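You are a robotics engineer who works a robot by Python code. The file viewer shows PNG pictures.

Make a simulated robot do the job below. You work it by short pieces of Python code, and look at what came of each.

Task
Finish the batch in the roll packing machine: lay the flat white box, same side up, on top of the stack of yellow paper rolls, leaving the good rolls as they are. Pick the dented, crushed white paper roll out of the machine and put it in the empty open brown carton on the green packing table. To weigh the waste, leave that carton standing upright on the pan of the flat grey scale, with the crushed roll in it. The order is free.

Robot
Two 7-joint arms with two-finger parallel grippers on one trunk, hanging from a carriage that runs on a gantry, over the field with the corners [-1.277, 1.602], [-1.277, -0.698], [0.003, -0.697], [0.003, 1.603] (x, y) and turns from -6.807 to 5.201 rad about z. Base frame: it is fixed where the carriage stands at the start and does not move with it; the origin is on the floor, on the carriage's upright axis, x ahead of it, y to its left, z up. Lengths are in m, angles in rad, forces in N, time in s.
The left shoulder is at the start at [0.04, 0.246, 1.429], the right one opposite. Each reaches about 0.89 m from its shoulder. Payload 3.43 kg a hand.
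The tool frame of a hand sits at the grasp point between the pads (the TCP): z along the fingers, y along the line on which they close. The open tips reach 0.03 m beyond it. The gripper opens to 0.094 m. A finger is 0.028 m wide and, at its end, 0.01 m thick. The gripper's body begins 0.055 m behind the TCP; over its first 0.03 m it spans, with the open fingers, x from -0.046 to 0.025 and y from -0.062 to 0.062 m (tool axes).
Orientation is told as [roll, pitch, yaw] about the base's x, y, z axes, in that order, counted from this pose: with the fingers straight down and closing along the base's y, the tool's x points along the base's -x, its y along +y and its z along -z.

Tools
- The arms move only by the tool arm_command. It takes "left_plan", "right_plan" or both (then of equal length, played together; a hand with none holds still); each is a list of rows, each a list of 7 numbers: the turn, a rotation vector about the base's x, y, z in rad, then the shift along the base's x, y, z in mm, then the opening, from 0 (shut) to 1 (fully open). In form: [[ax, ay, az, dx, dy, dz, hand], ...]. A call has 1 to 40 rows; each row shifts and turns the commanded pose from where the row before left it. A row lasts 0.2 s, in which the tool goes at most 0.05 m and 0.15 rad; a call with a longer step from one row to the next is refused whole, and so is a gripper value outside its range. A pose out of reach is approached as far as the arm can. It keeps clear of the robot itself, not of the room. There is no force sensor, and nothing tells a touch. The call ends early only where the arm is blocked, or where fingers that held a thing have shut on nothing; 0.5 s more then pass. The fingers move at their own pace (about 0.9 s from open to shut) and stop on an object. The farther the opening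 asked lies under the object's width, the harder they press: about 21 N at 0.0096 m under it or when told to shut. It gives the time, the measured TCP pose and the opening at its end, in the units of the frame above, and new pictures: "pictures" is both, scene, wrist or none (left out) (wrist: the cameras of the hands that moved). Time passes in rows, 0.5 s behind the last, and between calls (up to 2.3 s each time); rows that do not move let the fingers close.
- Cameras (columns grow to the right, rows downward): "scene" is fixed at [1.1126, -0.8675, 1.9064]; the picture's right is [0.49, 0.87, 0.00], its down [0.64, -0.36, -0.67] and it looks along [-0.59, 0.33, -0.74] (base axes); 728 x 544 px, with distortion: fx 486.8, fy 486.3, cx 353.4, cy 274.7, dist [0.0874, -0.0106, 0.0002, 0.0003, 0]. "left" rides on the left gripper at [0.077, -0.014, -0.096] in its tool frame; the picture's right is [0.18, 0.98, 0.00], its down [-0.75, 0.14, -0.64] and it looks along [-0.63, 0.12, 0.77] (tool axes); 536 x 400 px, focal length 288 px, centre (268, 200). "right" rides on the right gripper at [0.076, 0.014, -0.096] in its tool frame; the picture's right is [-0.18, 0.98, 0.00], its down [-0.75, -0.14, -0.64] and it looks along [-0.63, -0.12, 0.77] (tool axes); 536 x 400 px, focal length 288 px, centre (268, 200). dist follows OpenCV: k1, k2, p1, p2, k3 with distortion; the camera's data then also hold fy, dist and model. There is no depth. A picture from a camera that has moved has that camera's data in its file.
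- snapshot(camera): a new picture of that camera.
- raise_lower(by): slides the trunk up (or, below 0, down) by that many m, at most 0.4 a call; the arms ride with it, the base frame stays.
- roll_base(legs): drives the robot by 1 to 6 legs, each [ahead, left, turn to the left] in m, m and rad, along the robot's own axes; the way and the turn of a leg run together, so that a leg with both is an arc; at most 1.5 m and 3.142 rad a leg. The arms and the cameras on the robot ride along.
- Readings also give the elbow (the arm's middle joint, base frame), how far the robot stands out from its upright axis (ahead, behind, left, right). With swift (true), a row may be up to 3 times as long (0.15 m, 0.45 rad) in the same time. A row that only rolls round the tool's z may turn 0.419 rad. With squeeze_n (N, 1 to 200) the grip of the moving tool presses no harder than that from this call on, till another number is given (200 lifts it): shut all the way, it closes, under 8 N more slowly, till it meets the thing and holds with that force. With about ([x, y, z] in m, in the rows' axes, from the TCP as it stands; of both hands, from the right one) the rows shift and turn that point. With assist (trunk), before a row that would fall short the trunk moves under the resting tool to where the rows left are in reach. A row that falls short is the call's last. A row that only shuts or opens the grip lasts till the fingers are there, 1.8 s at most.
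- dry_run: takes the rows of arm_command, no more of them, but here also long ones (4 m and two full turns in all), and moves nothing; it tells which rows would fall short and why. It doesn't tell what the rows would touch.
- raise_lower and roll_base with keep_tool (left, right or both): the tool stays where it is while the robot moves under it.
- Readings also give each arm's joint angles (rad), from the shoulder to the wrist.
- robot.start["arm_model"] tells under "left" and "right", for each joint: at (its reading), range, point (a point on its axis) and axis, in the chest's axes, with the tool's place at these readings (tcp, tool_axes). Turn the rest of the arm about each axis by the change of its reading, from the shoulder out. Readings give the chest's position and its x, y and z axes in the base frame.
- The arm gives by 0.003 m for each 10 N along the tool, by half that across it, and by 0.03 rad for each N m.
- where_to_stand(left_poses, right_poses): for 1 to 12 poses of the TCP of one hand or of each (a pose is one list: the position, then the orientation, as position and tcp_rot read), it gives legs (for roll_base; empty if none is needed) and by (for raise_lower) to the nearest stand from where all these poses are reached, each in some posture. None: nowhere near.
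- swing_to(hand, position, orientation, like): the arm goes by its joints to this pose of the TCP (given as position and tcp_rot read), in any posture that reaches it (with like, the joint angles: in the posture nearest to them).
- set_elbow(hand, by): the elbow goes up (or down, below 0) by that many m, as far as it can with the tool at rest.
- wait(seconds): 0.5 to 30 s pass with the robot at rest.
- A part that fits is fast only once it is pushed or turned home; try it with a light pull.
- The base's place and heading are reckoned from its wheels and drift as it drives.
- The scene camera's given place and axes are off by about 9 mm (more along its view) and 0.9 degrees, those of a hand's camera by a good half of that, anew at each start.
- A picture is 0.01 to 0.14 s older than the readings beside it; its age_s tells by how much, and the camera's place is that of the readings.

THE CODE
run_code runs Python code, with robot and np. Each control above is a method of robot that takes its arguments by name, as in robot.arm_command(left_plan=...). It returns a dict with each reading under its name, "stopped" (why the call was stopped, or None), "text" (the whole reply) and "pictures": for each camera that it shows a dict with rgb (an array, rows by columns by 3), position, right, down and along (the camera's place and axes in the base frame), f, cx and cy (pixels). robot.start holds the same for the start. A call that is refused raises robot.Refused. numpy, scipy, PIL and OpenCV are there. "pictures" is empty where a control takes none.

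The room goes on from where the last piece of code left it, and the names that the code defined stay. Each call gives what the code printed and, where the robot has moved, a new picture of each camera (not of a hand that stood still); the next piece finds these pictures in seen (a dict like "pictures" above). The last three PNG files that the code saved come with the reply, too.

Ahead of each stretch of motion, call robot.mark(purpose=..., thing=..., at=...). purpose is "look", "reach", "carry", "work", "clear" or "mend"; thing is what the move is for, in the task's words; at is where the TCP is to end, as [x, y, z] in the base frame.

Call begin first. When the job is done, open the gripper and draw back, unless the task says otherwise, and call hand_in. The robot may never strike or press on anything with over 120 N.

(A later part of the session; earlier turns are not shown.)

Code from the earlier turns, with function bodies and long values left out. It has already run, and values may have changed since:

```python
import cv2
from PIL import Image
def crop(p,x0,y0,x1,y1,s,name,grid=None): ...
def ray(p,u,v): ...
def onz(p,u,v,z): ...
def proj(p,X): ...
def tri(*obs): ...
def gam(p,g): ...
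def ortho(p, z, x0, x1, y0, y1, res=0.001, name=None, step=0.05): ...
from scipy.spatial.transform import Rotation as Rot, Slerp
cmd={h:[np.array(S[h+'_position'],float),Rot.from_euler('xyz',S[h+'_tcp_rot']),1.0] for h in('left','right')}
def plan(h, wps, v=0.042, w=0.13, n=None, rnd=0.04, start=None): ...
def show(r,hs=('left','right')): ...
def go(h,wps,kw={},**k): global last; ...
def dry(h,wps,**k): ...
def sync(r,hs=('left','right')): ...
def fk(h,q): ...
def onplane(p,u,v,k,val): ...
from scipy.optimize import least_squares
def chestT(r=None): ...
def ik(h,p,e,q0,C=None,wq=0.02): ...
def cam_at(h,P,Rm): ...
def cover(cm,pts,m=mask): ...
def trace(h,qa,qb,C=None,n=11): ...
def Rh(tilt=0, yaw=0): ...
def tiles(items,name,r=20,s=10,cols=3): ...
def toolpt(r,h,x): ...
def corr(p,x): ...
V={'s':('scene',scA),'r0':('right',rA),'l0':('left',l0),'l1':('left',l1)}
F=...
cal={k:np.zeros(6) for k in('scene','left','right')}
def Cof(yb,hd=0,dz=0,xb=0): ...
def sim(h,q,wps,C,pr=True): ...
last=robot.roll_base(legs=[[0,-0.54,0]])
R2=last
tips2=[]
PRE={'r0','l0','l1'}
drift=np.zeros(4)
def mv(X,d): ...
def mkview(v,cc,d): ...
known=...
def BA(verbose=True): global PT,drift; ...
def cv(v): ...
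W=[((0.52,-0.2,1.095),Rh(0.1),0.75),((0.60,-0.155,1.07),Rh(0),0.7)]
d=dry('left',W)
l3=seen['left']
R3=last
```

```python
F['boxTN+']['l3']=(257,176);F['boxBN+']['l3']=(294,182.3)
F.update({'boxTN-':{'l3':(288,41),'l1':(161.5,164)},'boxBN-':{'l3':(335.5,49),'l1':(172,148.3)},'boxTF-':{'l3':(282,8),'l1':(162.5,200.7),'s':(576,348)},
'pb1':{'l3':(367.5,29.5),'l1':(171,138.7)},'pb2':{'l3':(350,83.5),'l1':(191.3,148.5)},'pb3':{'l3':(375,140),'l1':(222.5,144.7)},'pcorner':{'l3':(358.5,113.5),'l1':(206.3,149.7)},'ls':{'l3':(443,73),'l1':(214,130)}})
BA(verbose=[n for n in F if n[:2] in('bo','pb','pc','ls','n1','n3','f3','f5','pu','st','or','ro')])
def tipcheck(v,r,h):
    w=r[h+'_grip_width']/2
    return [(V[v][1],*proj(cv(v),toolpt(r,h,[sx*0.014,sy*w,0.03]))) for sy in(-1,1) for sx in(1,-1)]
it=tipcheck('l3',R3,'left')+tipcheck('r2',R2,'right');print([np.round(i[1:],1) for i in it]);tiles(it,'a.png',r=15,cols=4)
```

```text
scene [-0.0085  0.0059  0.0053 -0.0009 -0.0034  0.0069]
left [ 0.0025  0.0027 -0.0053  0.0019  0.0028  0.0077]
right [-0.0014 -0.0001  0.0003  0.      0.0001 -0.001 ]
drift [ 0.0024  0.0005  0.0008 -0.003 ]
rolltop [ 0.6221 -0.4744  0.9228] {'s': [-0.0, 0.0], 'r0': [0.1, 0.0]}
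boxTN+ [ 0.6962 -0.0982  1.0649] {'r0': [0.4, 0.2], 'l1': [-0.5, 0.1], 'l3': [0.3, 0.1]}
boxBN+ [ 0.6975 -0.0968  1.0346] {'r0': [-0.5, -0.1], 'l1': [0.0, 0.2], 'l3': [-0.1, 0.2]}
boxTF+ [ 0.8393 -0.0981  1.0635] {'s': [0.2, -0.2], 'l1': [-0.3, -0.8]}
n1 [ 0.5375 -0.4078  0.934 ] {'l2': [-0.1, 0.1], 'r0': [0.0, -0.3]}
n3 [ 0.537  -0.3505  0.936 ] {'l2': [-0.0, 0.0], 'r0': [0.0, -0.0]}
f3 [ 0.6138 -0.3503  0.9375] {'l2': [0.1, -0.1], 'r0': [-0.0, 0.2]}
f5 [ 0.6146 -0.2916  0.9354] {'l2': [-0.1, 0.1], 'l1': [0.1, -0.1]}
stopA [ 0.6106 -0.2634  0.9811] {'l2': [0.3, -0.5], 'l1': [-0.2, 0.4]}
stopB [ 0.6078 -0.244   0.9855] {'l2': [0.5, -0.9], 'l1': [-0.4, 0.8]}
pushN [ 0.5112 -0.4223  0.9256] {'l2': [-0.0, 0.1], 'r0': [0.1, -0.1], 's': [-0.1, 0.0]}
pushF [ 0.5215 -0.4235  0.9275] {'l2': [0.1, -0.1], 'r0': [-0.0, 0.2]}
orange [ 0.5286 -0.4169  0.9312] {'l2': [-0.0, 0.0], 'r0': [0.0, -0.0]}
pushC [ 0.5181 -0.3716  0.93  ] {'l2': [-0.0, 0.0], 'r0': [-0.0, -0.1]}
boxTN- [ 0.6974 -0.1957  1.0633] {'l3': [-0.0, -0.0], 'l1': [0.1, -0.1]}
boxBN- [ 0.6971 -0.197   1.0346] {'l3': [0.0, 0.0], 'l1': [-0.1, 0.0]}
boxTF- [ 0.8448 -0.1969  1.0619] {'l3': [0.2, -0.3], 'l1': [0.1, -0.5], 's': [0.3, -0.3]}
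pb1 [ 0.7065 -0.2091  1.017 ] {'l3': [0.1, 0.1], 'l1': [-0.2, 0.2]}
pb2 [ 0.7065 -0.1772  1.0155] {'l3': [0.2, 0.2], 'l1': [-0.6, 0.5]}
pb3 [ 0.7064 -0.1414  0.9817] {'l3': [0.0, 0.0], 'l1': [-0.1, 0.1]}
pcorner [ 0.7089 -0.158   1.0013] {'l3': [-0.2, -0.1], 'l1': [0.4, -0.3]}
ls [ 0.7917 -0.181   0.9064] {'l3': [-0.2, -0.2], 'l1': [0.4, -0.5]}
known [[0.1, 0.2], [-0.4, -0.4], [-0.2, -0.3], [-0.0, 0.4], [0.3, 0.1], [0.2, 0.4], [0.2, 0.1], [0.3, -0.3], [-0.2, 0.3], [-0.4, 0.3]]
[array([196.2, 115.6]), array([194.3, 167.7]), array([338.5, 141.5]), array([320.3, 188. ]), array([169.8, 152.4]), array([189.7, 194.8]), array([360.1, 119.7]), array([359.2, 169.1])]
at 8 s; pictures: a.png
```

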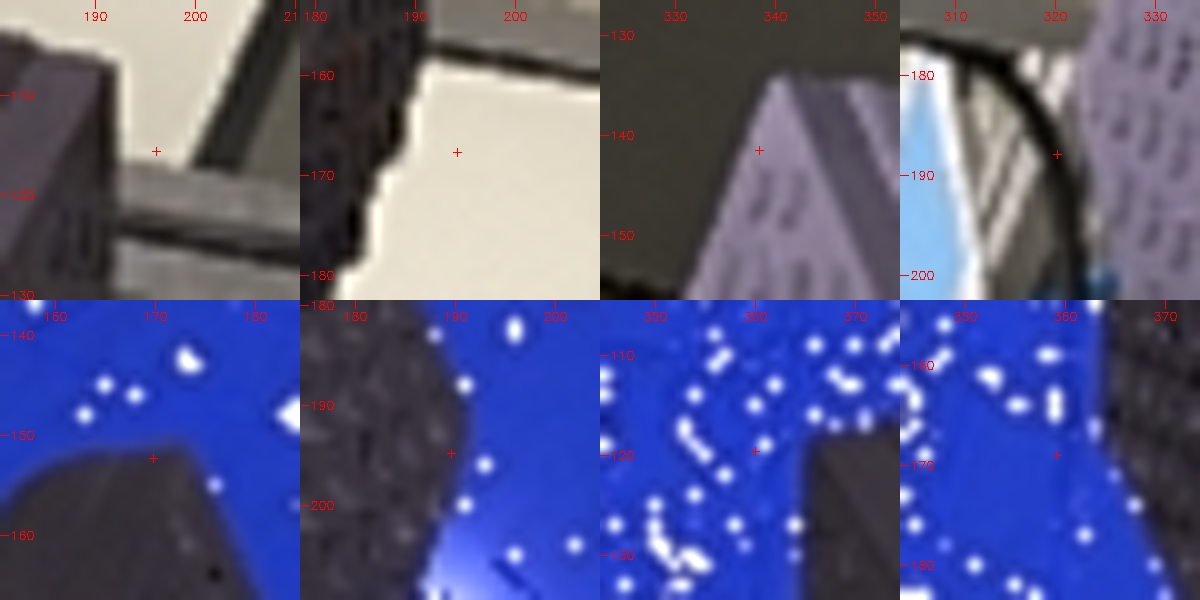

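```python
def addtips(v,r,h,uvs,s=2.0):
    w=r[h+'_grip_width']/2
    for (sy,sx),uv in zip([(-1,1),(-1,-1),(1,1),(1,-1)],uvs): known.append((v,toolpt(r,h,[sx*0.014,sy*w,0.03]),uv,s,False))
addtips('l3',R3,'left',[(192.3,106.7),(190.5,159),(340,134),(322,181)])
addtips('r2',R2,'right',[(173,150.7),(191.5,193),(365,118),(363.5,168)])
BA(verbose=[n for n in F if n[:2] in('bo','pb','pc','ls','n1','n3','f3','f5','pu','st','or','ro')])
```

```text
scene [-0.0094  0.0047  0.0041  0.0012 -0.0045  0.0052]
left [ 0.0109  0.0047 -0.0072  0.0022  0.0068  0.0107]
right [-0.0035  0.0028 -0.0012 -0.002   0.0006 -0.0007]
drift [ 0.0016  0.002   0.0005 -0.0032]
rolltop [ 0.6229 -0.4737  0.9231] {'s': [-0.0, 0.0], 'r0': [0.1, 0.0]}
boxTN+ [ 0.6975 -0.0949  1.0636] {'r0': [0.5, -0.2], 'l1': [-0.3, 0.2], 'l3': [0.3, -0.2]}
boxBN+ [ 0.6987 -0.0937  1.0333] {'r0': [-0.3, -0.5], 'l1': [0.1, 0.3], 'l3': [-0.2, -0.1]}
boxTF+ [ 0.8391 -0.0949  1.0619] {'s': [0.2, -0.1], 'l1': [-0.2, -0.6]}
n1 [ 0.5383 -0.4074  0.9343] {'l2': [-0.0, 0.0], 'r0': [0.0, -0.1]}
n3 [ 0.5382 -0.3499  0.9356] {'l2': [0.1, -0.1], 'r0': [0.0, 0.2]}
f3 [ 0.6155 -0.3492  0.936 ] {'l2': [0.1, -0.1], 'r0': [-0.0, 0.1]}
f5 [ 0.6168 -0.2901  0.9335] {'l2': [-0.2, 0.3], 'l1': [0.1, -0.2]}
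stopA [ 0.6132 -0.2617  0.9793] {'l2': [0.2, -0.3], 'l1': [-0.1, 0.2]}
stopB [ 0.6105 -0.2422  0.9836] {'l2': [0.4, -0.7], 'l1': [-0.3, 0.6]}
pushN [ 0.512  -0.4219  0.9262] {'l2': [0.1, -0.0], 'r0': [0.2, 0.2], 's': [-0.1, 0.0]}
pushF [ 0.5221 -0.4231  0.9282] {'l2': [0.2, -0.2], 'r0': [0.0, 0.4]}
orange [ 0.5293 -0.4165  0.9317] {'l2': [0.1, -0.1], 'r0': [0.0, 0.2]}
pushC [ 0.5191 -0.3711  0.9301] {'l2': [0.1, -0.1], 'r0': [0.0, 0.2]}
boxTN- [ 0.6984 -0.1923  1.0622] {'l3': [-0.1, -0.1], 'l1': [0.4, -0.2]}
boxBN- [ 0.6979 -0.1937  1.0334] {'l3': [-0.1, -0.1], 'l1': [0.2, -0.1]}
boxTF- [ 0.845  -0.1946  1.0609] {'l3': [0.2, 0.1], 'l1': [-0.6, -0.4], 's': [0.2, -0.2]}
pb1 [ 0.7073 -0.206   1.0158] {'l3': [0.0, 0.0], 'l1': [-0.1, 0.0]}
pb2 [ 0.707  -0.1742  1.0144] {'l3': [0.2, 0.2], 'l1': [-0.4, 0.3]}
pb3 [ 0.7067 -0.1386  0.9806] {'l3': [0.0, 0.0], 'l1': [-0.0, 0.0]}
pcorner [ 0.7094 -0.155   1.0002] {'l3': [-0.2, -0.2], 'l1': [0.5, -0.4]}
ls [ 0.7929 -0.1788  0.9048] {'l3': [-0.1, -0.1], 'l1': [0.2, -0.2]}
known [[0.3, 0.0], [-0.3, -0.6], [-0.2, -0.5], [-0.0, 0.3], [0.2, 0.0], [0.1, 0.4], [0.4, -0.2], [0.3, -0.5], [-0.5, 0.3], [-0.7, 0.3], [1.3, 0.1], [1.2, 2.2], [-1.1, 0.3], [-1.8, 1.6], [-0.3, -0.3], [0.7, 0.1], [-1.1, -0.1], [-1.1, -0.4]]
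at 8 s; pictures: none, as the robot has not moved
```

```python
robot.mark(purpose='reach',thing='flat white box',at=[0.696,-0.144,1.062])
r=go('left',[((0.645,-0.144,1.0625),None,0.17),((0.676,-0.144,1.0625),None,0.17)],v=0.014,rnd=0.012)
l4=robot.snapshot(camera='left')['pictures']['left'];V['l4']=('left',l4);R4=last
it=[(l4,*proj(cv('l4'),PT[n])) for n in('boxTN+','boxBN+','boxTN-','boxBN-','boxTF-','pb2')];print([np.round(i[1:],1) for i in it]);tiles(it,'a.png',r=15)
def up(p,name,s=2.4): Image.fromarray(cv2.resize(np.rot90(p['rgb'][:300],-1).copy(),None,fx=s,fy=s,interpolation=cv2.INTER_CUBIC)).save(name)
up(l4,'b.png')
```

```text
stopped: None clock 10.2 base [-0.0006, -0.5455, 0.008] chest [0.0004, -0.5414, 1.4294]
left [0.6748, -0.1454, 1.0617] [-1.575, -0.001, 1.57] w 0.0162 elbow [0.1483, -0.2538, 1.1121] q [0.251, 0.08, 0.389, 1.255, -0.407, 0.045, 1.529]
[array([243.9, 230.3]), array([295.4, 237.6]), array([286.2,  39.5]), array([364.2,  52.6]), array([279.9,  -3.2]), array([382., 105.])]
Traceback (most recent call last):
  File "code31", line 5, in <module>
    it=[(l4,*proj(cv('l4'),PT[n])) for n in('boxTN+','boxBN+','boxTN-','boxBN-','boxTF-','pb2')];print([np.round(i[1:],1) for i in it]);tiles(it,'a.png',r=15)
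                                                                                                                                        ~~~~~^^^^^^^^^^^^^^^^^
  File "code20", line 7, in tiles
    im=cv2.resize(pad[v0:v0+2*r,u0:u0+2*r],None,fx=s,fy=s,interpolation=cv2.INTER_CUBIC).copy()
       ~~~~~~~~~~^^^^^^^^^^^^^^^^^^^^^^^^^^^^^^^^^^^^^^^^^^^^^^^^^^^^^^^^^^^^^^^^^^^^^^^
cv2.error: OpenCV(4.12.0) /io/opencv/modules/imgproc/src/resize.cpp:4208: error: (-215:Assertion failed) !ssize.empty() in function 'resize'
at 10 s; pictures: scene, left
```

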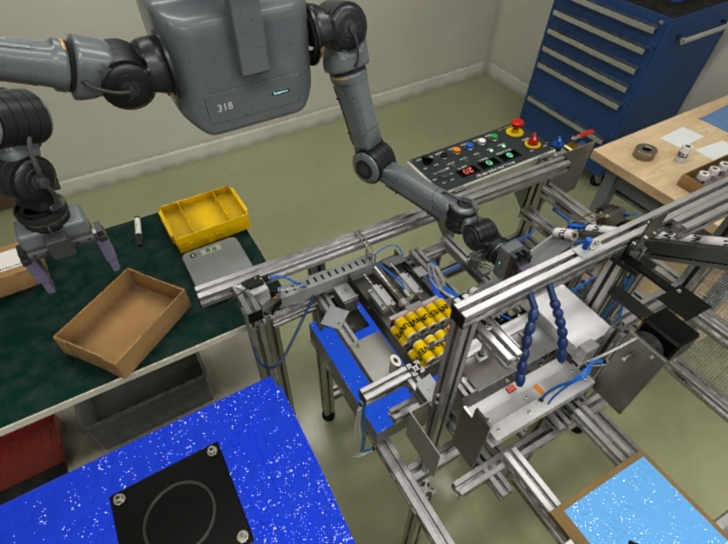

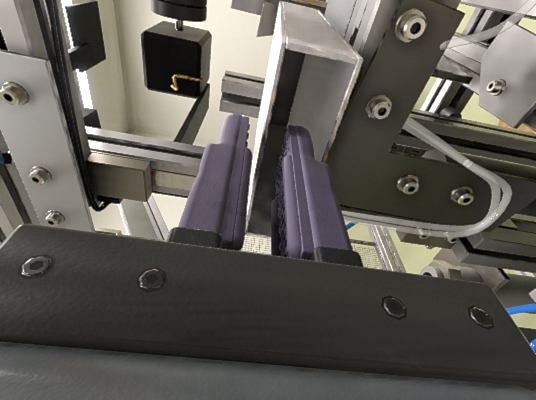

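```python
it=[(l4,*proj(cv('l4'),PT[n])) for n in('boxTN+','boxTN-','boxBN-','pb1','pb2','pb3')];tiles(it,'a.png',r=15)
def up(p,name,s=2.4): Image.fromarray(cv2.resize(np.rot90(p['rgb'][:300],-1).copy(),None,fx=s,fy=s,interpolation=cv2.INTER_CUBIC)).save(name)
up(l4,'b.png');crop(l4,200,0,380,260,4,'c.png',10)
print(proj(cv('l4'),PT['boxTN-']+[0.007,0,0]),proj(cv('l4'),PT['boxBN-']+[0.007,0,0]))
```

```text
[285.3723  35.7198] [359.5451  48.2589]
at 10 s; pictures: a.png, b.png, c.png
```

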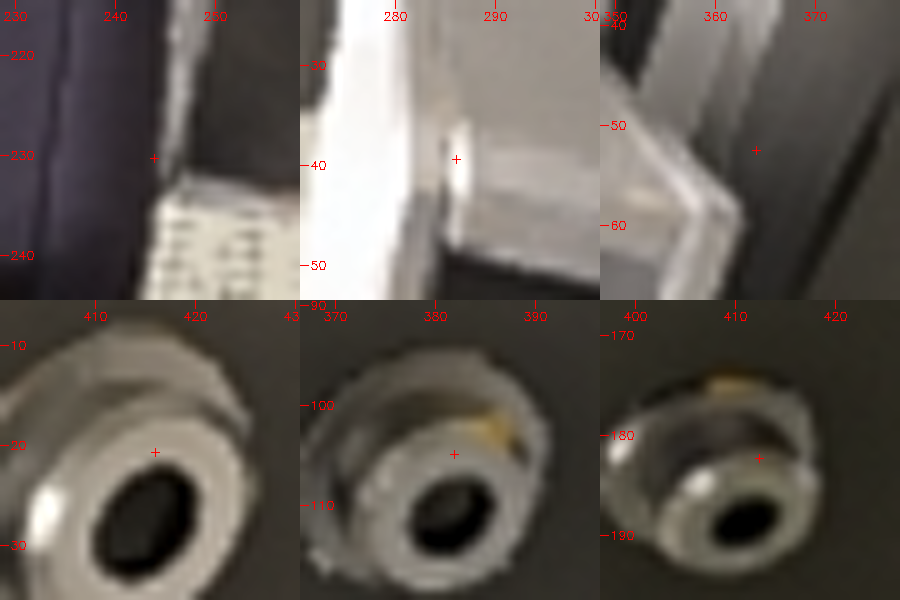

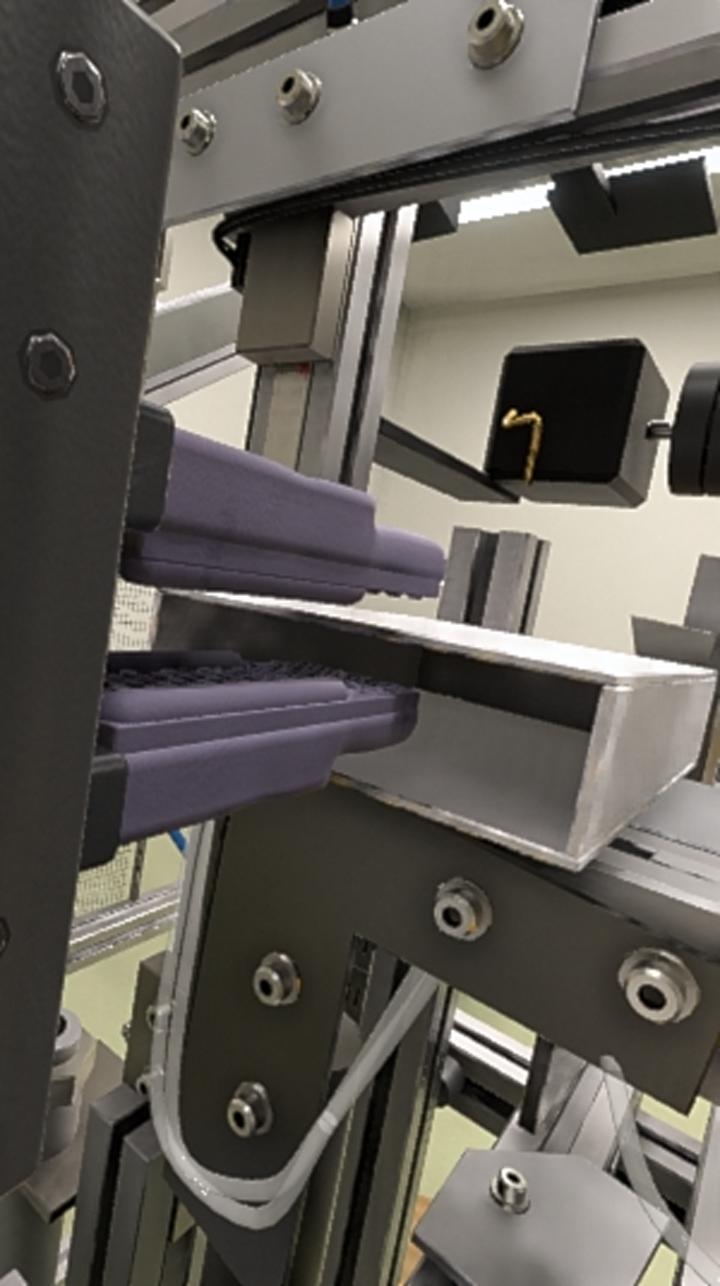

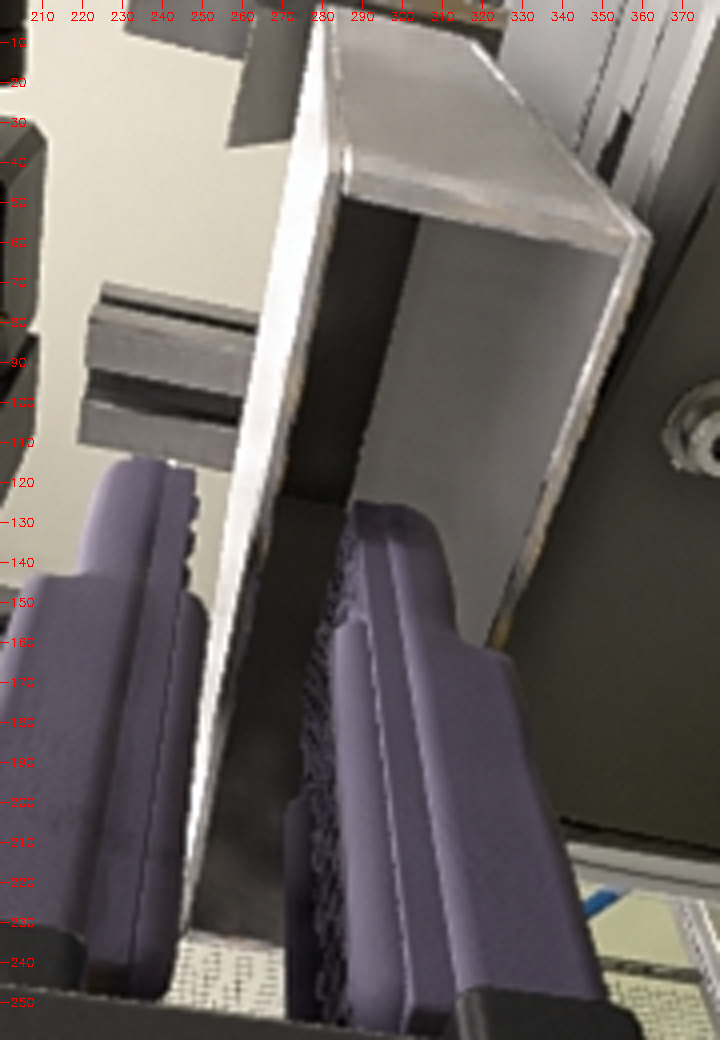

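```python
for n,uv in {'pb1':(415,27.7),'pb2':(381.5,111),'pb3':(411,188.7),'ls':(493.5,87.5),'boxTN+':(244.3,234),'boxTN-':(281.8,44),'boxBN-':(363,59)}.items():F[n]['l4']=uv
F['boxIn']={'l3':(287.3,108),'l4':(286.5,125)};F['pb4']={'l3':(413.5,148),'l4':(463,198.5)};F['postc']={'l3':(233,95),'l4':(218.5,109.5)}
F['ub1']={'l3':(99.5,75),'l4':(8.5,95.5)};F['ub2']={'l3':(108,137),'l4':(38,177.5)}
BA(verbose=[n for n in F if n[:2] in('bo','pb','pc','po','ub','ls','n1','n3','f3','f5','pu','st','or','ro')])
```

```text
scene [-0.0164  0.0029 -0.0002  0.0029 -0.0121  0.0058]
left [-0.0015  0.002  -0.012   0.0025  0.0039  0.0112]
right [-0.0138  0.0041 -0.0035 -0.0021 -0.0007 -0.0007]
drift [-0.0005  0.001  -0.001  -0.0026]
rolltop [ 0.6242 -0.4741  0.9249] {'s': [-0.1, 0.0], 'r0': [0.2, 0.0]}
boxTN+ [ 0.6965 -0.0948  1.0637] {'r0': [0.3, -0.7], 'l1': [-0.0, -0.2], 'l3': [0.6, 0.7], 'l4': [-0.6, -0.7]}
boxBN+ [ 0.6985 -0.0937  1.0338] {'r0': [-0.5, -0.5], 'l1': [0.2, 0.3], 'l3': [-0.2, -0.0]}
boxTF+ [ 0.8375 -0.0944  1.0643] {'s': [0.2, -0.2], 'l1': [-0.3, -0.7]}
n1 [ 0.5397 -0.4083  0.9349] {'l2': [0.0, -0.0], 'r0': [-0.0, 0.0]}
n3 [ 0.5393 -0.3508  0.936 ] {'l2': [0.1, -0.1], 'r0': [0.0, 0.3]}
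f3 [ 0.6163 -0.35    0.9375] {'l2': [0.1, -0.1], 'r0': [-0.0, 0.2]}
f5 [ 0.618  -0.2902  0.9342] {'l2': [-0.1, 0.2], 'l1': [0.1, -0.2]}
stopA [ 0.6137 -0.2618  0.9798] {'l2': [0.2, -0.4], 'l1': [-0.2, 0.3]}
stopB [ 0.6108 -0.2424  0.9841] {'l2': [0.5, -0.8], 'l1': [-0.4, 0.7]}
pushN [ 0.5133 -0.423   0.927 ] {'l2': [0.2, 0.1], 'r0': [0.1, 0.3], 's': [-0.2, 0.1]}
pushF [ 0.5237 -0.4241  0.9286] {'l2': [0.2, -0.2], 'r0': [0.0, 0.5]}
orange [ 0.5308 -0.4175  0.9322] {'l2': [0.1, -0.1], 'r0': [-0.0, 0.3]}
pushC [ 0.5205 -0.3721  0.9303] {'l2': [0.1, -0.1], 'r0': [0.0, 0.3]}
boxTN- [ 0.6963 -0.192   1.0638] {'l3': [-1.6, 0.6], 'l1': [0.2, -0.2], 'l4': [0.7, -0.4]}
boxBN- [ 0.6959 -0.1932  1.0348] {'l3': [-0.4, 1.5], 'l1': [0.4, -0.3], 'l4': [0.1, -0.9]}
boxTF- [ 0.8434 -0.1928  1.0624] {'l3': [-0.0, -0.3], 'l1': [0.3, -0.9], 's': [0.3, -0.2]}
pb1 [ 0.7058 -0.2049  1.0173] {'l3': [-0.2, 1.9], 'l1': [0.4, -0.0], 'l4': [0.1, -1.0]}
pb2 [ 0.7041 -0.1739  1.0162] {'l3': [0.0, 1.7], 'l1': [-0.4, -0.2], 'l4': [-0.0, -0.8]}
pb3 [ 0.7032 -0.1388  0.9834] {'l3': [-0.7, 1.7], 'l1': [-0.2, -0.5], 'l4': [0.4, -0.9]}
pcorner [ 0.7094 -0.155   1.0013] {'l3': [-0.2, -0.2], 'l1': [0.5, -0.4]}
ls [ 0.787  -0.1773  0.91  ] {'l3': [-0.6, 1.6], 'l1': [0.5, -1.0], 'l4': [0.1, -1.3]}
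boxIn [ 0.834  -0.1004  1.0349] {'l3': [0.0, 0.0], 'l4': [-0.0, -0.0]}
pb4 [ 0.7047 -0.1375  0.9517] {'l3': [-1.6, 1.7], 'l4': [1.0, -1.0]}
postc [ 0.8359 -0.102   1.0983] {'l3': [0.1, 0.1], 'l4': [-0.1, -0.1]}
ub1 [ 0.7228 -0.1395  1.1866] {'l3': [0.2, 1.4], 'l4': [-0.2, -0.8]}
ub2 [ 0.723  -0.0896  1.1881] {'l3': [0.5, 1.0], 'l4': [-0.4, -0.7]}
known [[0.0, 0.1], [-0.5, -0.5], [-0.4, -0.8], [-0.1, 0.1], [0.1, 0.2], [0.1, 0.5], [0.5, -0.6], [0.4, -0.8], [-0.4, 0.2], [-0.6, 0.2], [1.4, 2.3], [1.3, 4.0], [-0.2, 2.9], [-1.2, 3.8], [-0.6, -0.9], [0.4, -0.6], [-0.8, -0.1], [-1.1, -0.6]]
at 10 s; pictures: none, as the robot has not moved
```

```python
def run(h,rows,end,**kw):
    global last
    last=robot.arm_command(**{h+'_plan':rows},**kw);cmd[h]=end;show(last,(h,))
    if last['stopped']: print(last['text'])
    return last
rows,end=plan('left',[((0.6895,-0.144,1.0638),None,0.17)],v=0.008)
rows.append([0,0,0,0,0,0,0.0]);end[2]=0.0
r=run('left',rows,end)
l5=robot.snapshot(camera='left')['pictures']['left'];R5=last;up(l5,'b.png')
```

```text
stopped: None clock 11.8 base [-0.0006, -0.5455, 0.008] chest [0.0003, -0.5414, 1.4295]
left [0.689, -0.1461, 1.0647] [-1.573, -0.003, 1.57] w 0.0018 elbow [0.1597, -0.2507, 1.115] q [0.29, 0.089, 0.38, 1.206, -0.4, 0.051, 1.52]
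at 12 s; pictures: scene, left, b.png
```

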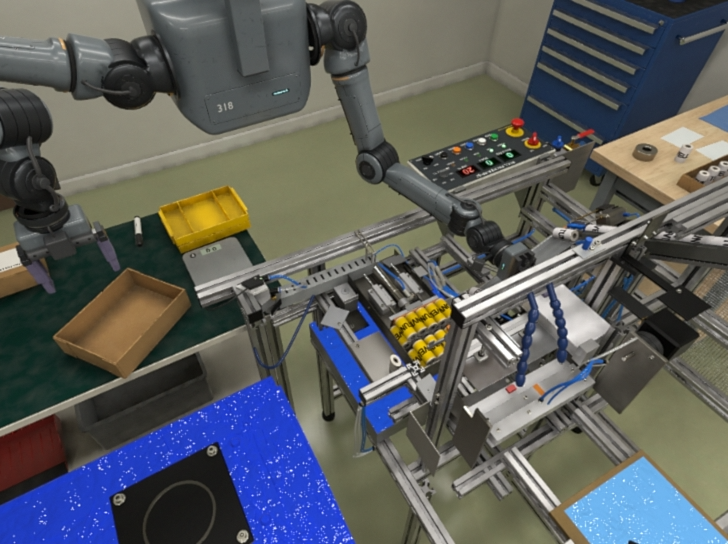

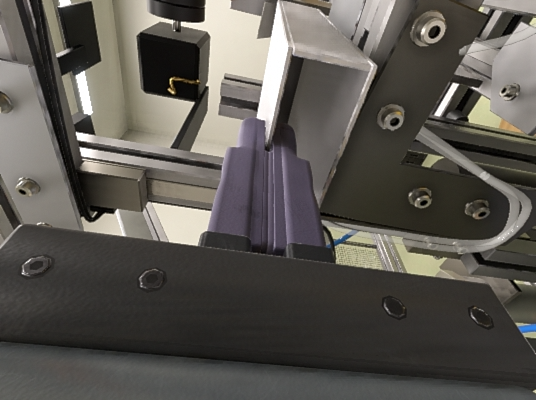

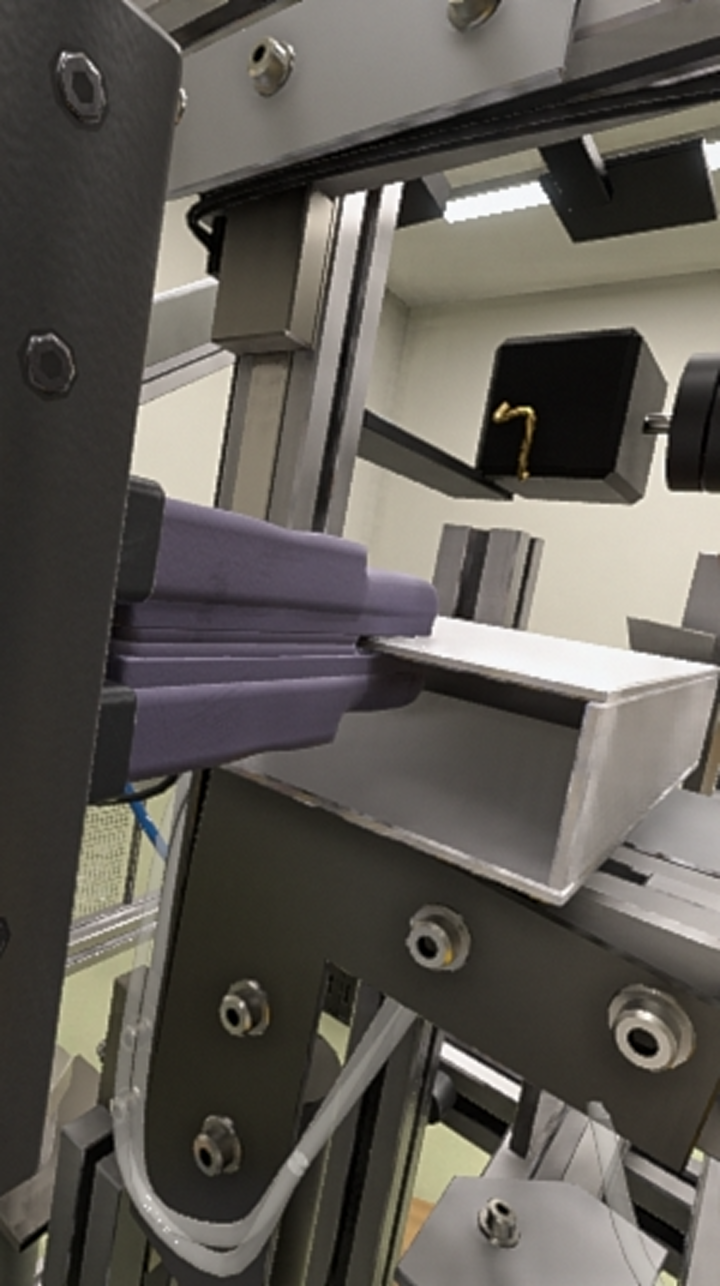

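```python
W=[((0.68,-0.144,1.082),None,None),((0.535,-0.155,1.088),Rh(0.02),None),((0.528,-0.31,1.06),Rh(0.15),None),((0.528,-0.35,1.035),Rh(0.19),None)]
d=dry('left',W,v=0.032,rnd=0.03)
sim('left',np.array(last['left_joint angles']),[(str(i),w[0],w[1]) for i,w in enumerate(W)]+[('down',(0.528,-0.35,1.0),Rh(0.19))],chestT())
if 'every row' in d['text']:
    robot.mark(purpose='carry',thing='flat white box',at=[0.528,-0.35,1.005])
    r=go('left',W,v=0.032,rnd=0.03)
    l6=robot.snapshot(camera='left')['pictures']['left'];R6=last;V['l6']=('left',l6);up(l6,'b.png')
```

```text
13 every row is in reach
  0 [ 0.26  0.08  0.39  1.3  -0.41 -0.01  1.55] err 0.000 margin 0.48 elb [ 0.15 -0.25  1.11] j5 [ 0.412 -0.143  1.08 ]
  1 [-0.15 -0.03  0.49  1.81 -0.5  -0.09  1.66] err 0.000 margin 0.38 elb [ 0.02 -0.29  1.09] j5 [ 0.267 -0.154  1.087]
  2 [-0.24 -0.32  0.22  1.91 -0.27 -0.24  1.34] err 0.000 margin 0.09 elb [-0.01 -0.39  1.11] j5 [ 0.262 -0.314  1.082]
  3 [-0.26 -0.37  0.15  1.84 -0.19 -0.21  1.25] err 0.000 margin 0.03 elb [-0.01 -0.41  1.11] j5 [ 0.263 -0.355  1.07 ]
  down [-0.24 -0.35  0.17  1.74 -0.2  -0.12  1.25] err 0.000 margin 0.04 elb [-0.01 -0.41  1.11] j5 [ 0.264 -0.353  1.042]
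stopped: None clock 15.0 base [-0.0006, -0.5455, 0.008] chest [0.0002, -0.5415, 1.4293]
left [0.5311, -0.3482, 1.0324] [-1.384, -0.002, 1.573] w 0.0018 elbow [-0.0183, -0.3464, 1.0989] q [-0.26, -0.155, -0.044, 1.829, 0.026, -0.188, 1.407]
at 15 s; pictures: scene, left, b.png
```

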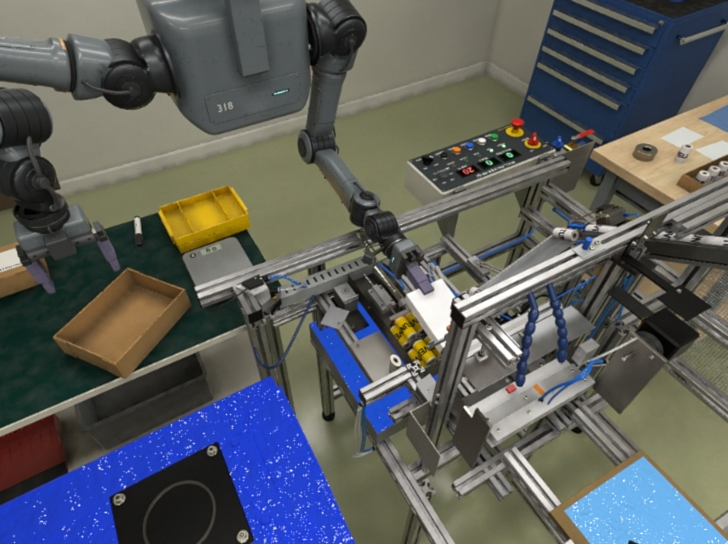

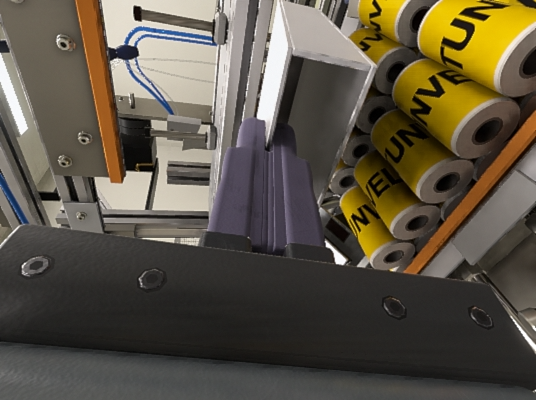

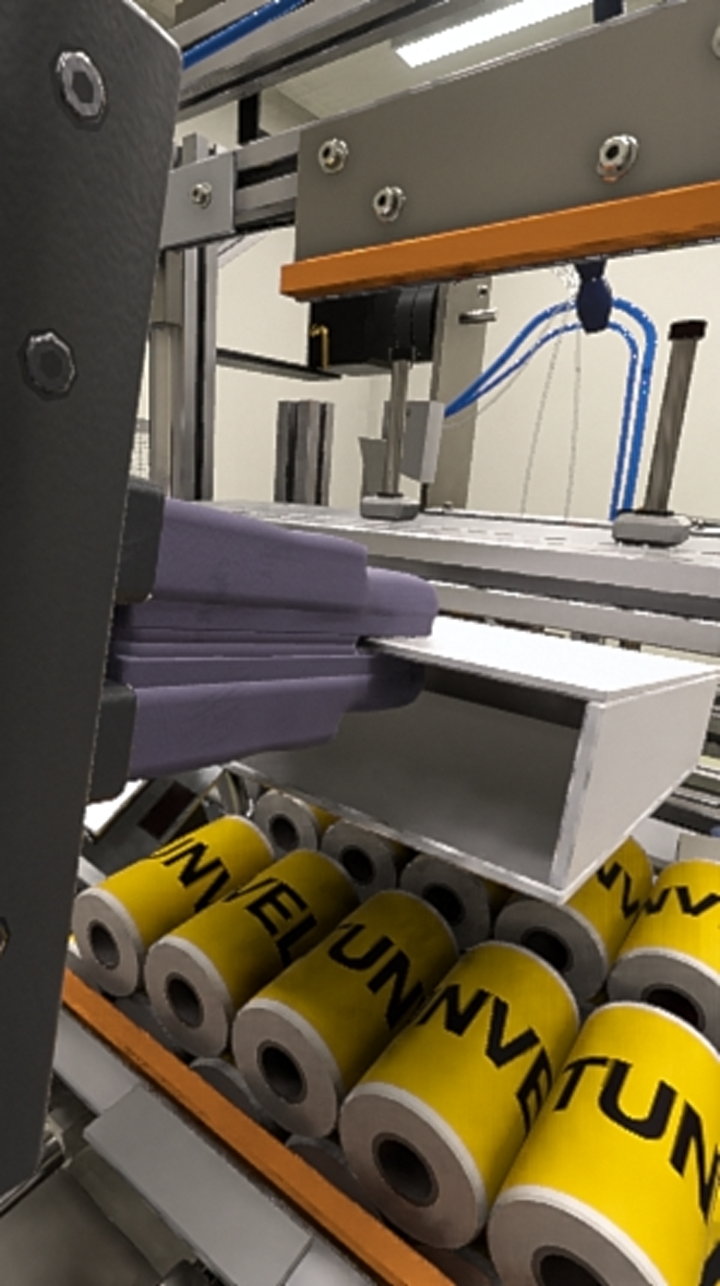

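```python
from scipy.sparse import lil_matrix
pn={}
def mkview(v,cc,d,nz=None):
    q=corr(V[v][1],cc[V[v][0]]+(nz if nz is not None else pn).get(v,0))
    if v in PRE:
        Rz=Rot.from_euler('z',d[3]).as_matrix();q['position']=Rz@q['position']+d[:3]
        for k in('right','down','along'): q[k]=Rz@q[k]
    return q
def BA(verbose=True):
    global PT,drift,pn
    names=list(F);X0=[tri(*[(cv(v),*uv) for v,uv in F[n].items()])[0] for n in names]
    wv=[v for v in V if v!='s'];o=22+6*len(wv)
    ks=['scene','left','right'];sig={'scene':np.r_[[0.011]*3,0.006,0.006,0.01],'left':np.r_[[0.006]*3,0.003,0.003,0.006],'right':np.r_[[0.006]*3,0.003,0.003,0.006]}
    def f(x):
        cc={k:x[6*i:6*i+6] for i,k in enumerate(ks)};d=x[18:22];nz={v:x[22+6*i:28+6*i] for i,v in enumerate(wv)};vs={v:mkview(v,cc,d,nz) for v in V}
        out=[cc[k]/sig[k] for k in ks]+[d/[0.004,0.005,0.001,0.006]]+[nz[v]/np.r_[[0.0025]*3,[0.001]*3] for v in wv]
        for v,X,uv,s,pre in known: out.append((proj(vs[v] if v=='s' else corr(V[v][1],cc[V[v][0]]),mv(X,d) if pre else X)-uv)/s)
        for i,n in enumerate(names):
            for v,uv in F[n].items(): out.append((proj(vs[v],x[o+3*i:o+3+3*i])-uv)/(0.6 if v=='s' else 0.9))
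        return np.concatenate(out)
    s=least_squares(f,np.r_[np.concatenate([cal[k] for k in ks]),drift,np.zeros(6*len(wv)),np.ravel(X0)],loss='soft_l1',f_scale=2,x_scale=0.01,max_nfev=12)
    for i,k in enumerate(ks): cal[k]=s.x[6*i:6*i+6];print(k,cal[k])
    drift=s.x[18:22];print('drift',drift);pn={v:s.x[22+6*i:28+6*i] for i,v in enumerate(wv)}
    PT={n:s.x[o+3*i:o+3+3*i] for i,n in enumerate(names)}
    for n in names:
        e={v:(proj(cv(v),PT[n])-uv).round(1).tolist() for v,uv in F[n].items()}
        if verbose is True or n in verbose or np.abs(list(e.values())).max()>2: print(n,PT[n],e)
F['n2']['l6']=(487,131);F['n3']['l6']=(447,183);F['n4']={'l6':(415,223.5),'l2':(509.5,192.5)};F['n5']={'l6':(395,257),'l2':(528,203.5)}
F['f4']['l6']=(360,149);F['f5']['l6']=(346,181)
BA(verbose=['n1','n2','n3','n4','n5','f3','f4','f5','boxTN-','boxBN-','boxTF-','boxTF+','boxIn','rolltop','plateA','junc','profile'])
tiles([(l6,*F[n]['l6']) for n in('n2','n3','n4','n5','f4','f5')],'a.png',r=20,s=8)
ct=corr(cam_at('left',np.zeros(3),np.eye(3)),cal['left'])
for uv in [(289.5,48),(378,66),(279,0.5),(320,10)]: print(onplane(ct,*uv,0,0.0475))
crop(gam(seen['scene'],0.7),330,190,470,380,5,'b.png',10)
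```

```text
scene [-0.0105  0.0042  0.0026  0.0016 -0.006   0.0057]
left [ 0.0073  0.0039 -0.0067  0.0023  0.0062  0.0113]
right [-0.0024  0.0016 -0.001  -0.0018  0.0007 -0.0004]
drift [ 0.0003  0.0014  0.0003 -0.0019]
rolltop [ 0.6223 -0.4731  0.9228] {'s': [-0.0, 0.0], 'r0': [0.1, 0.0]}
profile [ 0.6716 -0.4529  0.9435] {'s': [-0.1, 0.0], 'r0': [0.1, 0.0]}
plateA [ 0.4985 -0.4405  0.865 ] {'s': [-0.2, 0.0], 'r0': [0.3, -0.1], 'l2': [-0.1, 0.1]}
junc [ 0.2721 -0.7339  0.9821] {'s': [0.1, 0.1], 'r0': [-0.1, -0.0]}
boxTF+ [ 0.8381 -0.0948  1.0626] {'s': [0.1, -0.1], 'l1': [-0.1, -0.3]}
n1 [ 0.5379 -0.4068  0.9334] {'l2': [-0.1, 0.1], 'r0': [0.0, -0.1]}
n2 [ 0.5371 -0.3774  0.9338] {'l2': [0.1, -0.1], 'r0': [0.2, 0.2], 'l6': [0.0, -0.0]}
n3 [ 0.5382 -0.348   0.9336] {'l2': [0.4, -0.1], 'r0': [0.6, -0.1], 'l6': [0.0, -0.4]}
f3 [ 0.615  -0.3485  0.9354] {'l2': [0.0, -0.0], 'r0': [-0.0, 0.1]}
f4 [ 0.616  -0.3201  0.9342] {'l2': [-1.0, 0.3], 'r0': [-0.1, 0.3], 'l1': [-0.0, -0.4], 'l6': [0.1, 0.7]}
f5 [ 0.6158 -0.2901  0.934 ] {'l2': [-0.4, 0.6], 'l1': [0.0, -0.2], 'l6': [0.3, 0.2]}
boxTN- [ 0.6954 -0.1922  1.0634] {'l3': [-1.1, -1.1], 'l1': [0.1, -0.1], 'l4': [0.6, 0.6]}
boxBN- [ 0.6945 -0.1934  1.0345] {'l3': [0.1, -0.2], 'l1': [0.2, -0.2], 'l4': [-0.1, 0.1]}
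boxTF- [ 0.8437 -0.1934  1.0612] {'l3': [0.3, -0.3], 'l1': [0.2, -0.1], 's': [0.3, -0.3]}
boxIn [ 0.86   -0.091   1.0306] {'l3': [0.2, 0.0], 'l4': [-0.1, -0.0]}
n4 [ 0.5391 -0.3177  0.9338] {'l6': [0.0, 0.0], 'l2': [-0.1, 0.1]}
n5 [ 0.5321 -0.2966  0.9401] {'l6': [-0.3, -0.1], 'l2': [0.3, -0.7]}
[0.0475 0.0005 0.0048]
[0.0475 0.0298 0.0069]
[0.0475 0.0015 0.15  ]
[0.0475 0.0315 0.1524]
at 15 s; pictures: a.png, b.png
```

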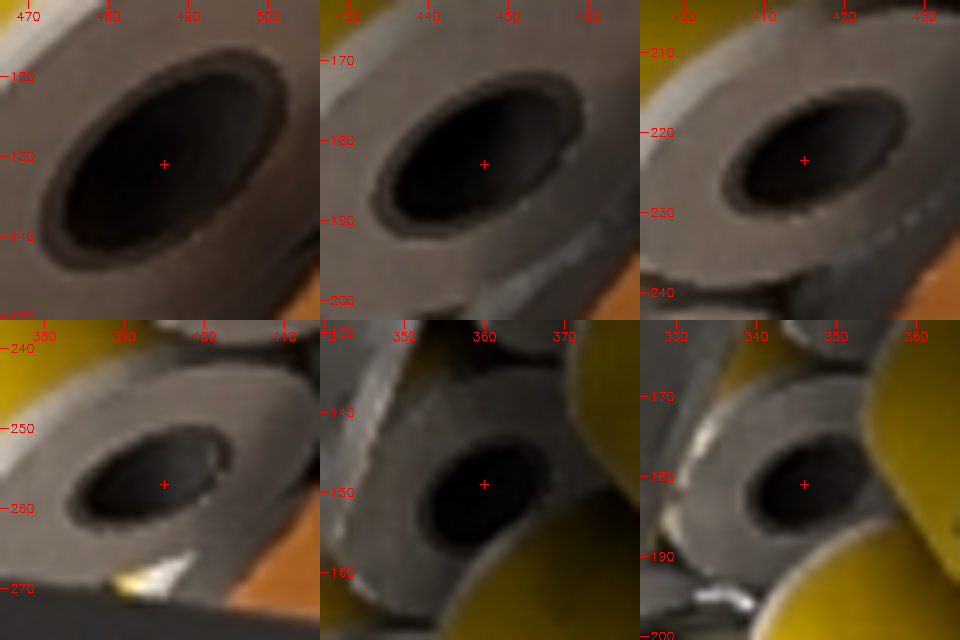

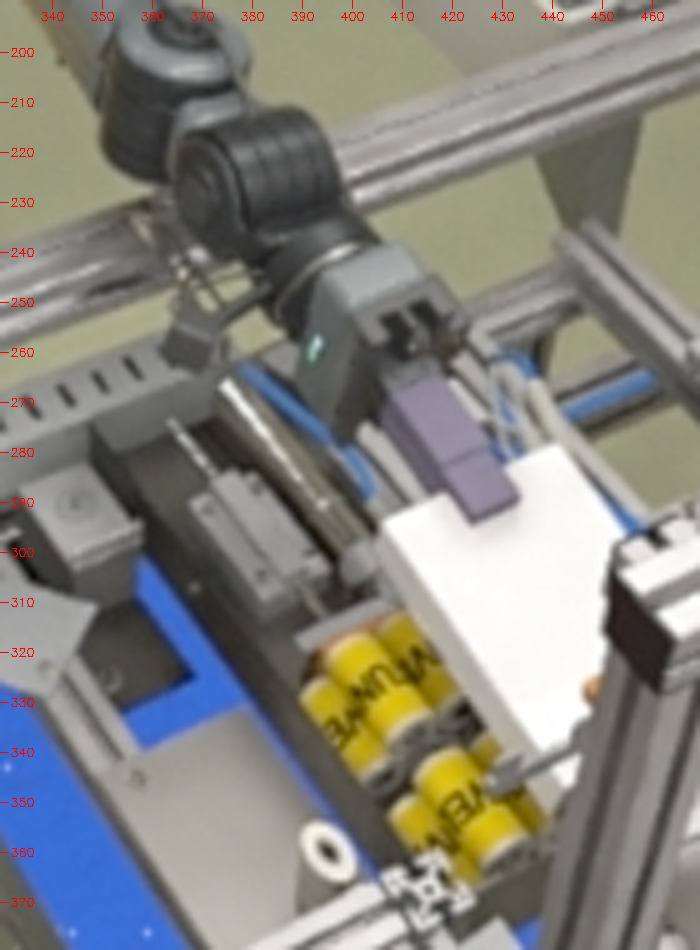

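```python
robot.mark(purpose='carry',thing='flat white box',at=[0.524,-0.351,0.989])
rows,end=plan('left',[((0.528,-0.352,1.0072),Rh(0.17),0)],v=0.011)
rows.append([0,0,0,0,0,0,0.09]);end[2]=0.09
r2_,end=plan('left',[((0.523,-0.352,0.9905),None,0.32)],v=0.005,start=end)
r=run('left',rows+r2_,end)
l7=robot.snapshot(camera='left')['pictures']['left'];R7=last;V['l7']=('left',l7);up(l7,'b.png')
crop(gam(robot.snapshot(camera='scene')['pictures']['scene'],0.7),330,190,470,380,5,'a.png',10)
```

```text
stopped: stopped in row 10 (left hand): the arm was blocked; the commanded pose is now the measured one clock 18.8 base [-0.0006, -0.5455, 0.008] chest [0.0003, -0.5415, 1.4292]
left [0.53, -0.3527, 1.0143] [-1.421, 0.005, 1.573] w 0.0309 elbow [-0.0176, -0.3464, 1.0956] q [-0.26, -0.154, -0.037, 1.761, 0.012, -0.082, 1.415]
clock: 18.8
left_position: [0.53, -0.3527, 1.0143]
left_tcp_rot: [-1.421, 0.005, 1.573]
left_grip_width: 0.0309
left_joint angles: [-0.26, -0.154, -0.037, 1.761, 0.012, -0.082, 1.415]
left_elbow: [-0.0176, -0.3464, 1.0956]
right_position: [0.3584, -0.988, 1.2738]
right_tcp_rot: [0.0, 0.001, 0.009]
right_grip_width: 0.094
right_joint angles: [-0.112, 1.963, 0.208, 2.108, -1.435, 0.375, 2.199]
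right_elbow: [0.0893, -1.0994, 1.5578]
left joints allow a turn about the tool's z of: [5.236, -0.175]
trunk travel left (down, up): [-0.583, 0.198]
robot x, y, heading: [-0.0006, -0.5455, 0.008]
stands out: [0.564, 0.094, 0.312, 0.639]
chest position: [0.0003, -0.5415, 1.4292]
chest axes: [[1.0, 0.0084, 0.0], [-0.0084, 1.0, 0.0], [0.0, 0.0, 1.0]]
stopped in row 10 (left hand): the arm was blocked; the commanded pose is now the measured one
at 19 s; pictures: scene, left, b.png, a.png
```

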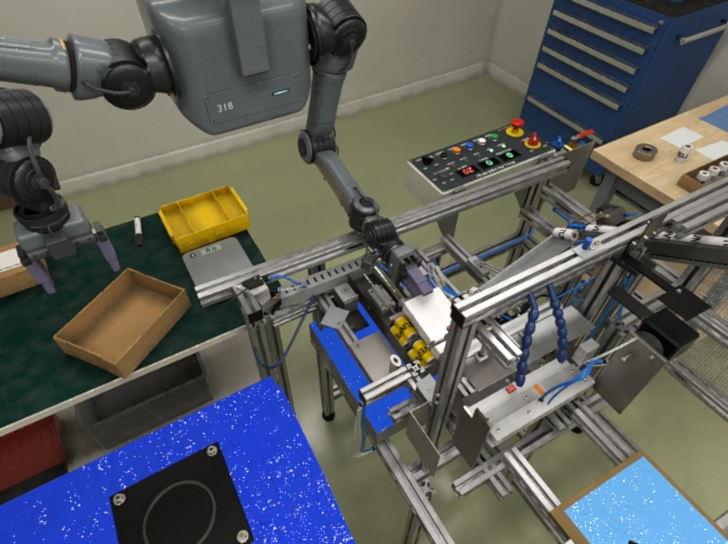

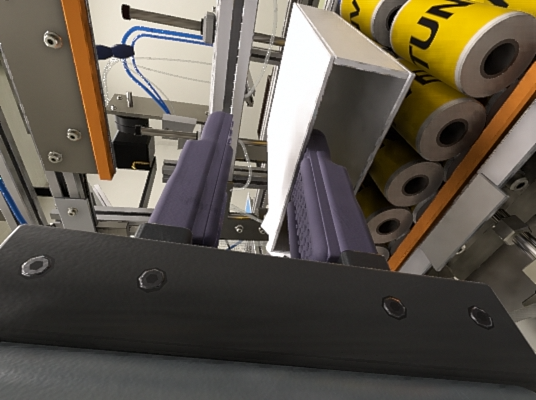

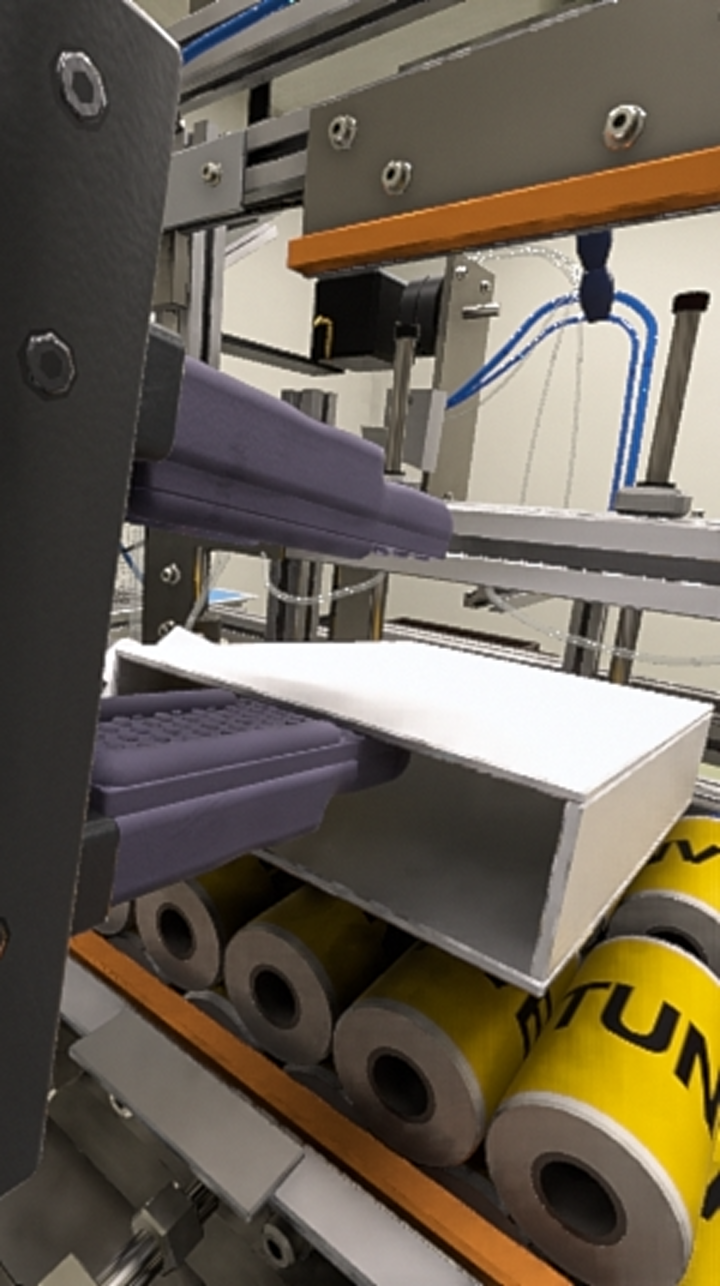

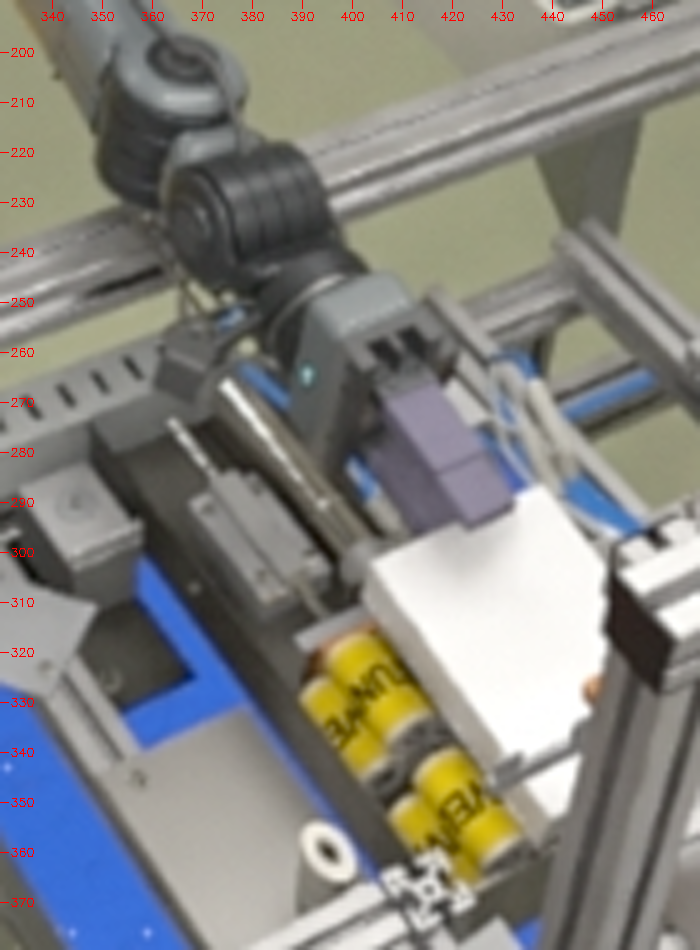

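```python
sync(last,('left',))
c7=cv('l7')
for nm,uv in [('BN-',(415,76)),('TN-',(333,56.5)),('TF-',(293.5,2)),('BF-',(337,12))]: print(nm,onplane(c7,*uv,1,-0.400))
for n in('n1','n2','n3','n4'):print(n,proj(c7,PT[n]))
c,A=chestT();J=fk('left',np.array(last['left_joint angles']))[2]@A.T+c;print(J[3:])
q6=np.array(R6['left_joint angles'])
for p in [(0.528,-0.352,1.0072),(0.523,-0.352,0.9905)]:
    q,err=ik('left',p,Rh(0.17),q6);print(q,(fk('left',q)[2]@A.T+c)[4:6].tolist())
sc7=seen['scene'];im=dict(gam(sc7,0.6));crop(im,335,190,425,310,9,'a.png',10)
print(proj(cv('s'),J[4]),proj(cv('s'),J[5]))
for uv in [(362,229),(366,201)]: print(onplane(cv('s'),*uv,0,J[4][0]+(0.033 if uv[1]>220 else 0)))
tiles([(l7,*proj(c7,PT[n])) for n in('n1','n2','n3')]+[(l7,415,76),(l7,333,56.5),(l7,337,12)],'b.png',r=25,s=7)
```

```text
BN- [ 0.52   -0.4     0.9788]
TN- [ 0.5254 -0.4     1.0033]
TF- [ 0.6672 -0.4     0.9835]
BF- [ 0.667  -0.4     0.9516]
n1 [504.5982  60.075 ]
n2 [456.2679 133.8897]
n3 [419.0894 186.6446]
n4 [389.5622 228.0312]
[[-0.0171 -0.3486  1.0978]
 [ 0.2633 -0.3531  1.0482]
 [ 0.3413 -0.352   1.0429]
 [ 0.3956 -0.352   1.0347]]
[-0.2596 -0.1494 -0.0403  1.751   0.0188 -0.0928  1.4153] [[0.2628396013815132, -0.35315413438690657, 1.0454208103311051], [0.3407695183637877, -0.35198625514449666, 1.0393501695768268]]
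[-0.2649 -0.1453 -0.0368  1.7092  0.0148 -0.0457  1.4206] [[0.2581993455705019, -0.352566144601503, 1.0323412115480441], [0.3357692399396215, -0.35198613585754657, 1.0226530932082332]]
[362.6809 214.0296] [378.3046 232.9083]
[ 0.2963 -0.3742  1.0306]
[ 0.2633 -0.3439  1.0889]
at 19 s; pictures: a.png, b.png
```

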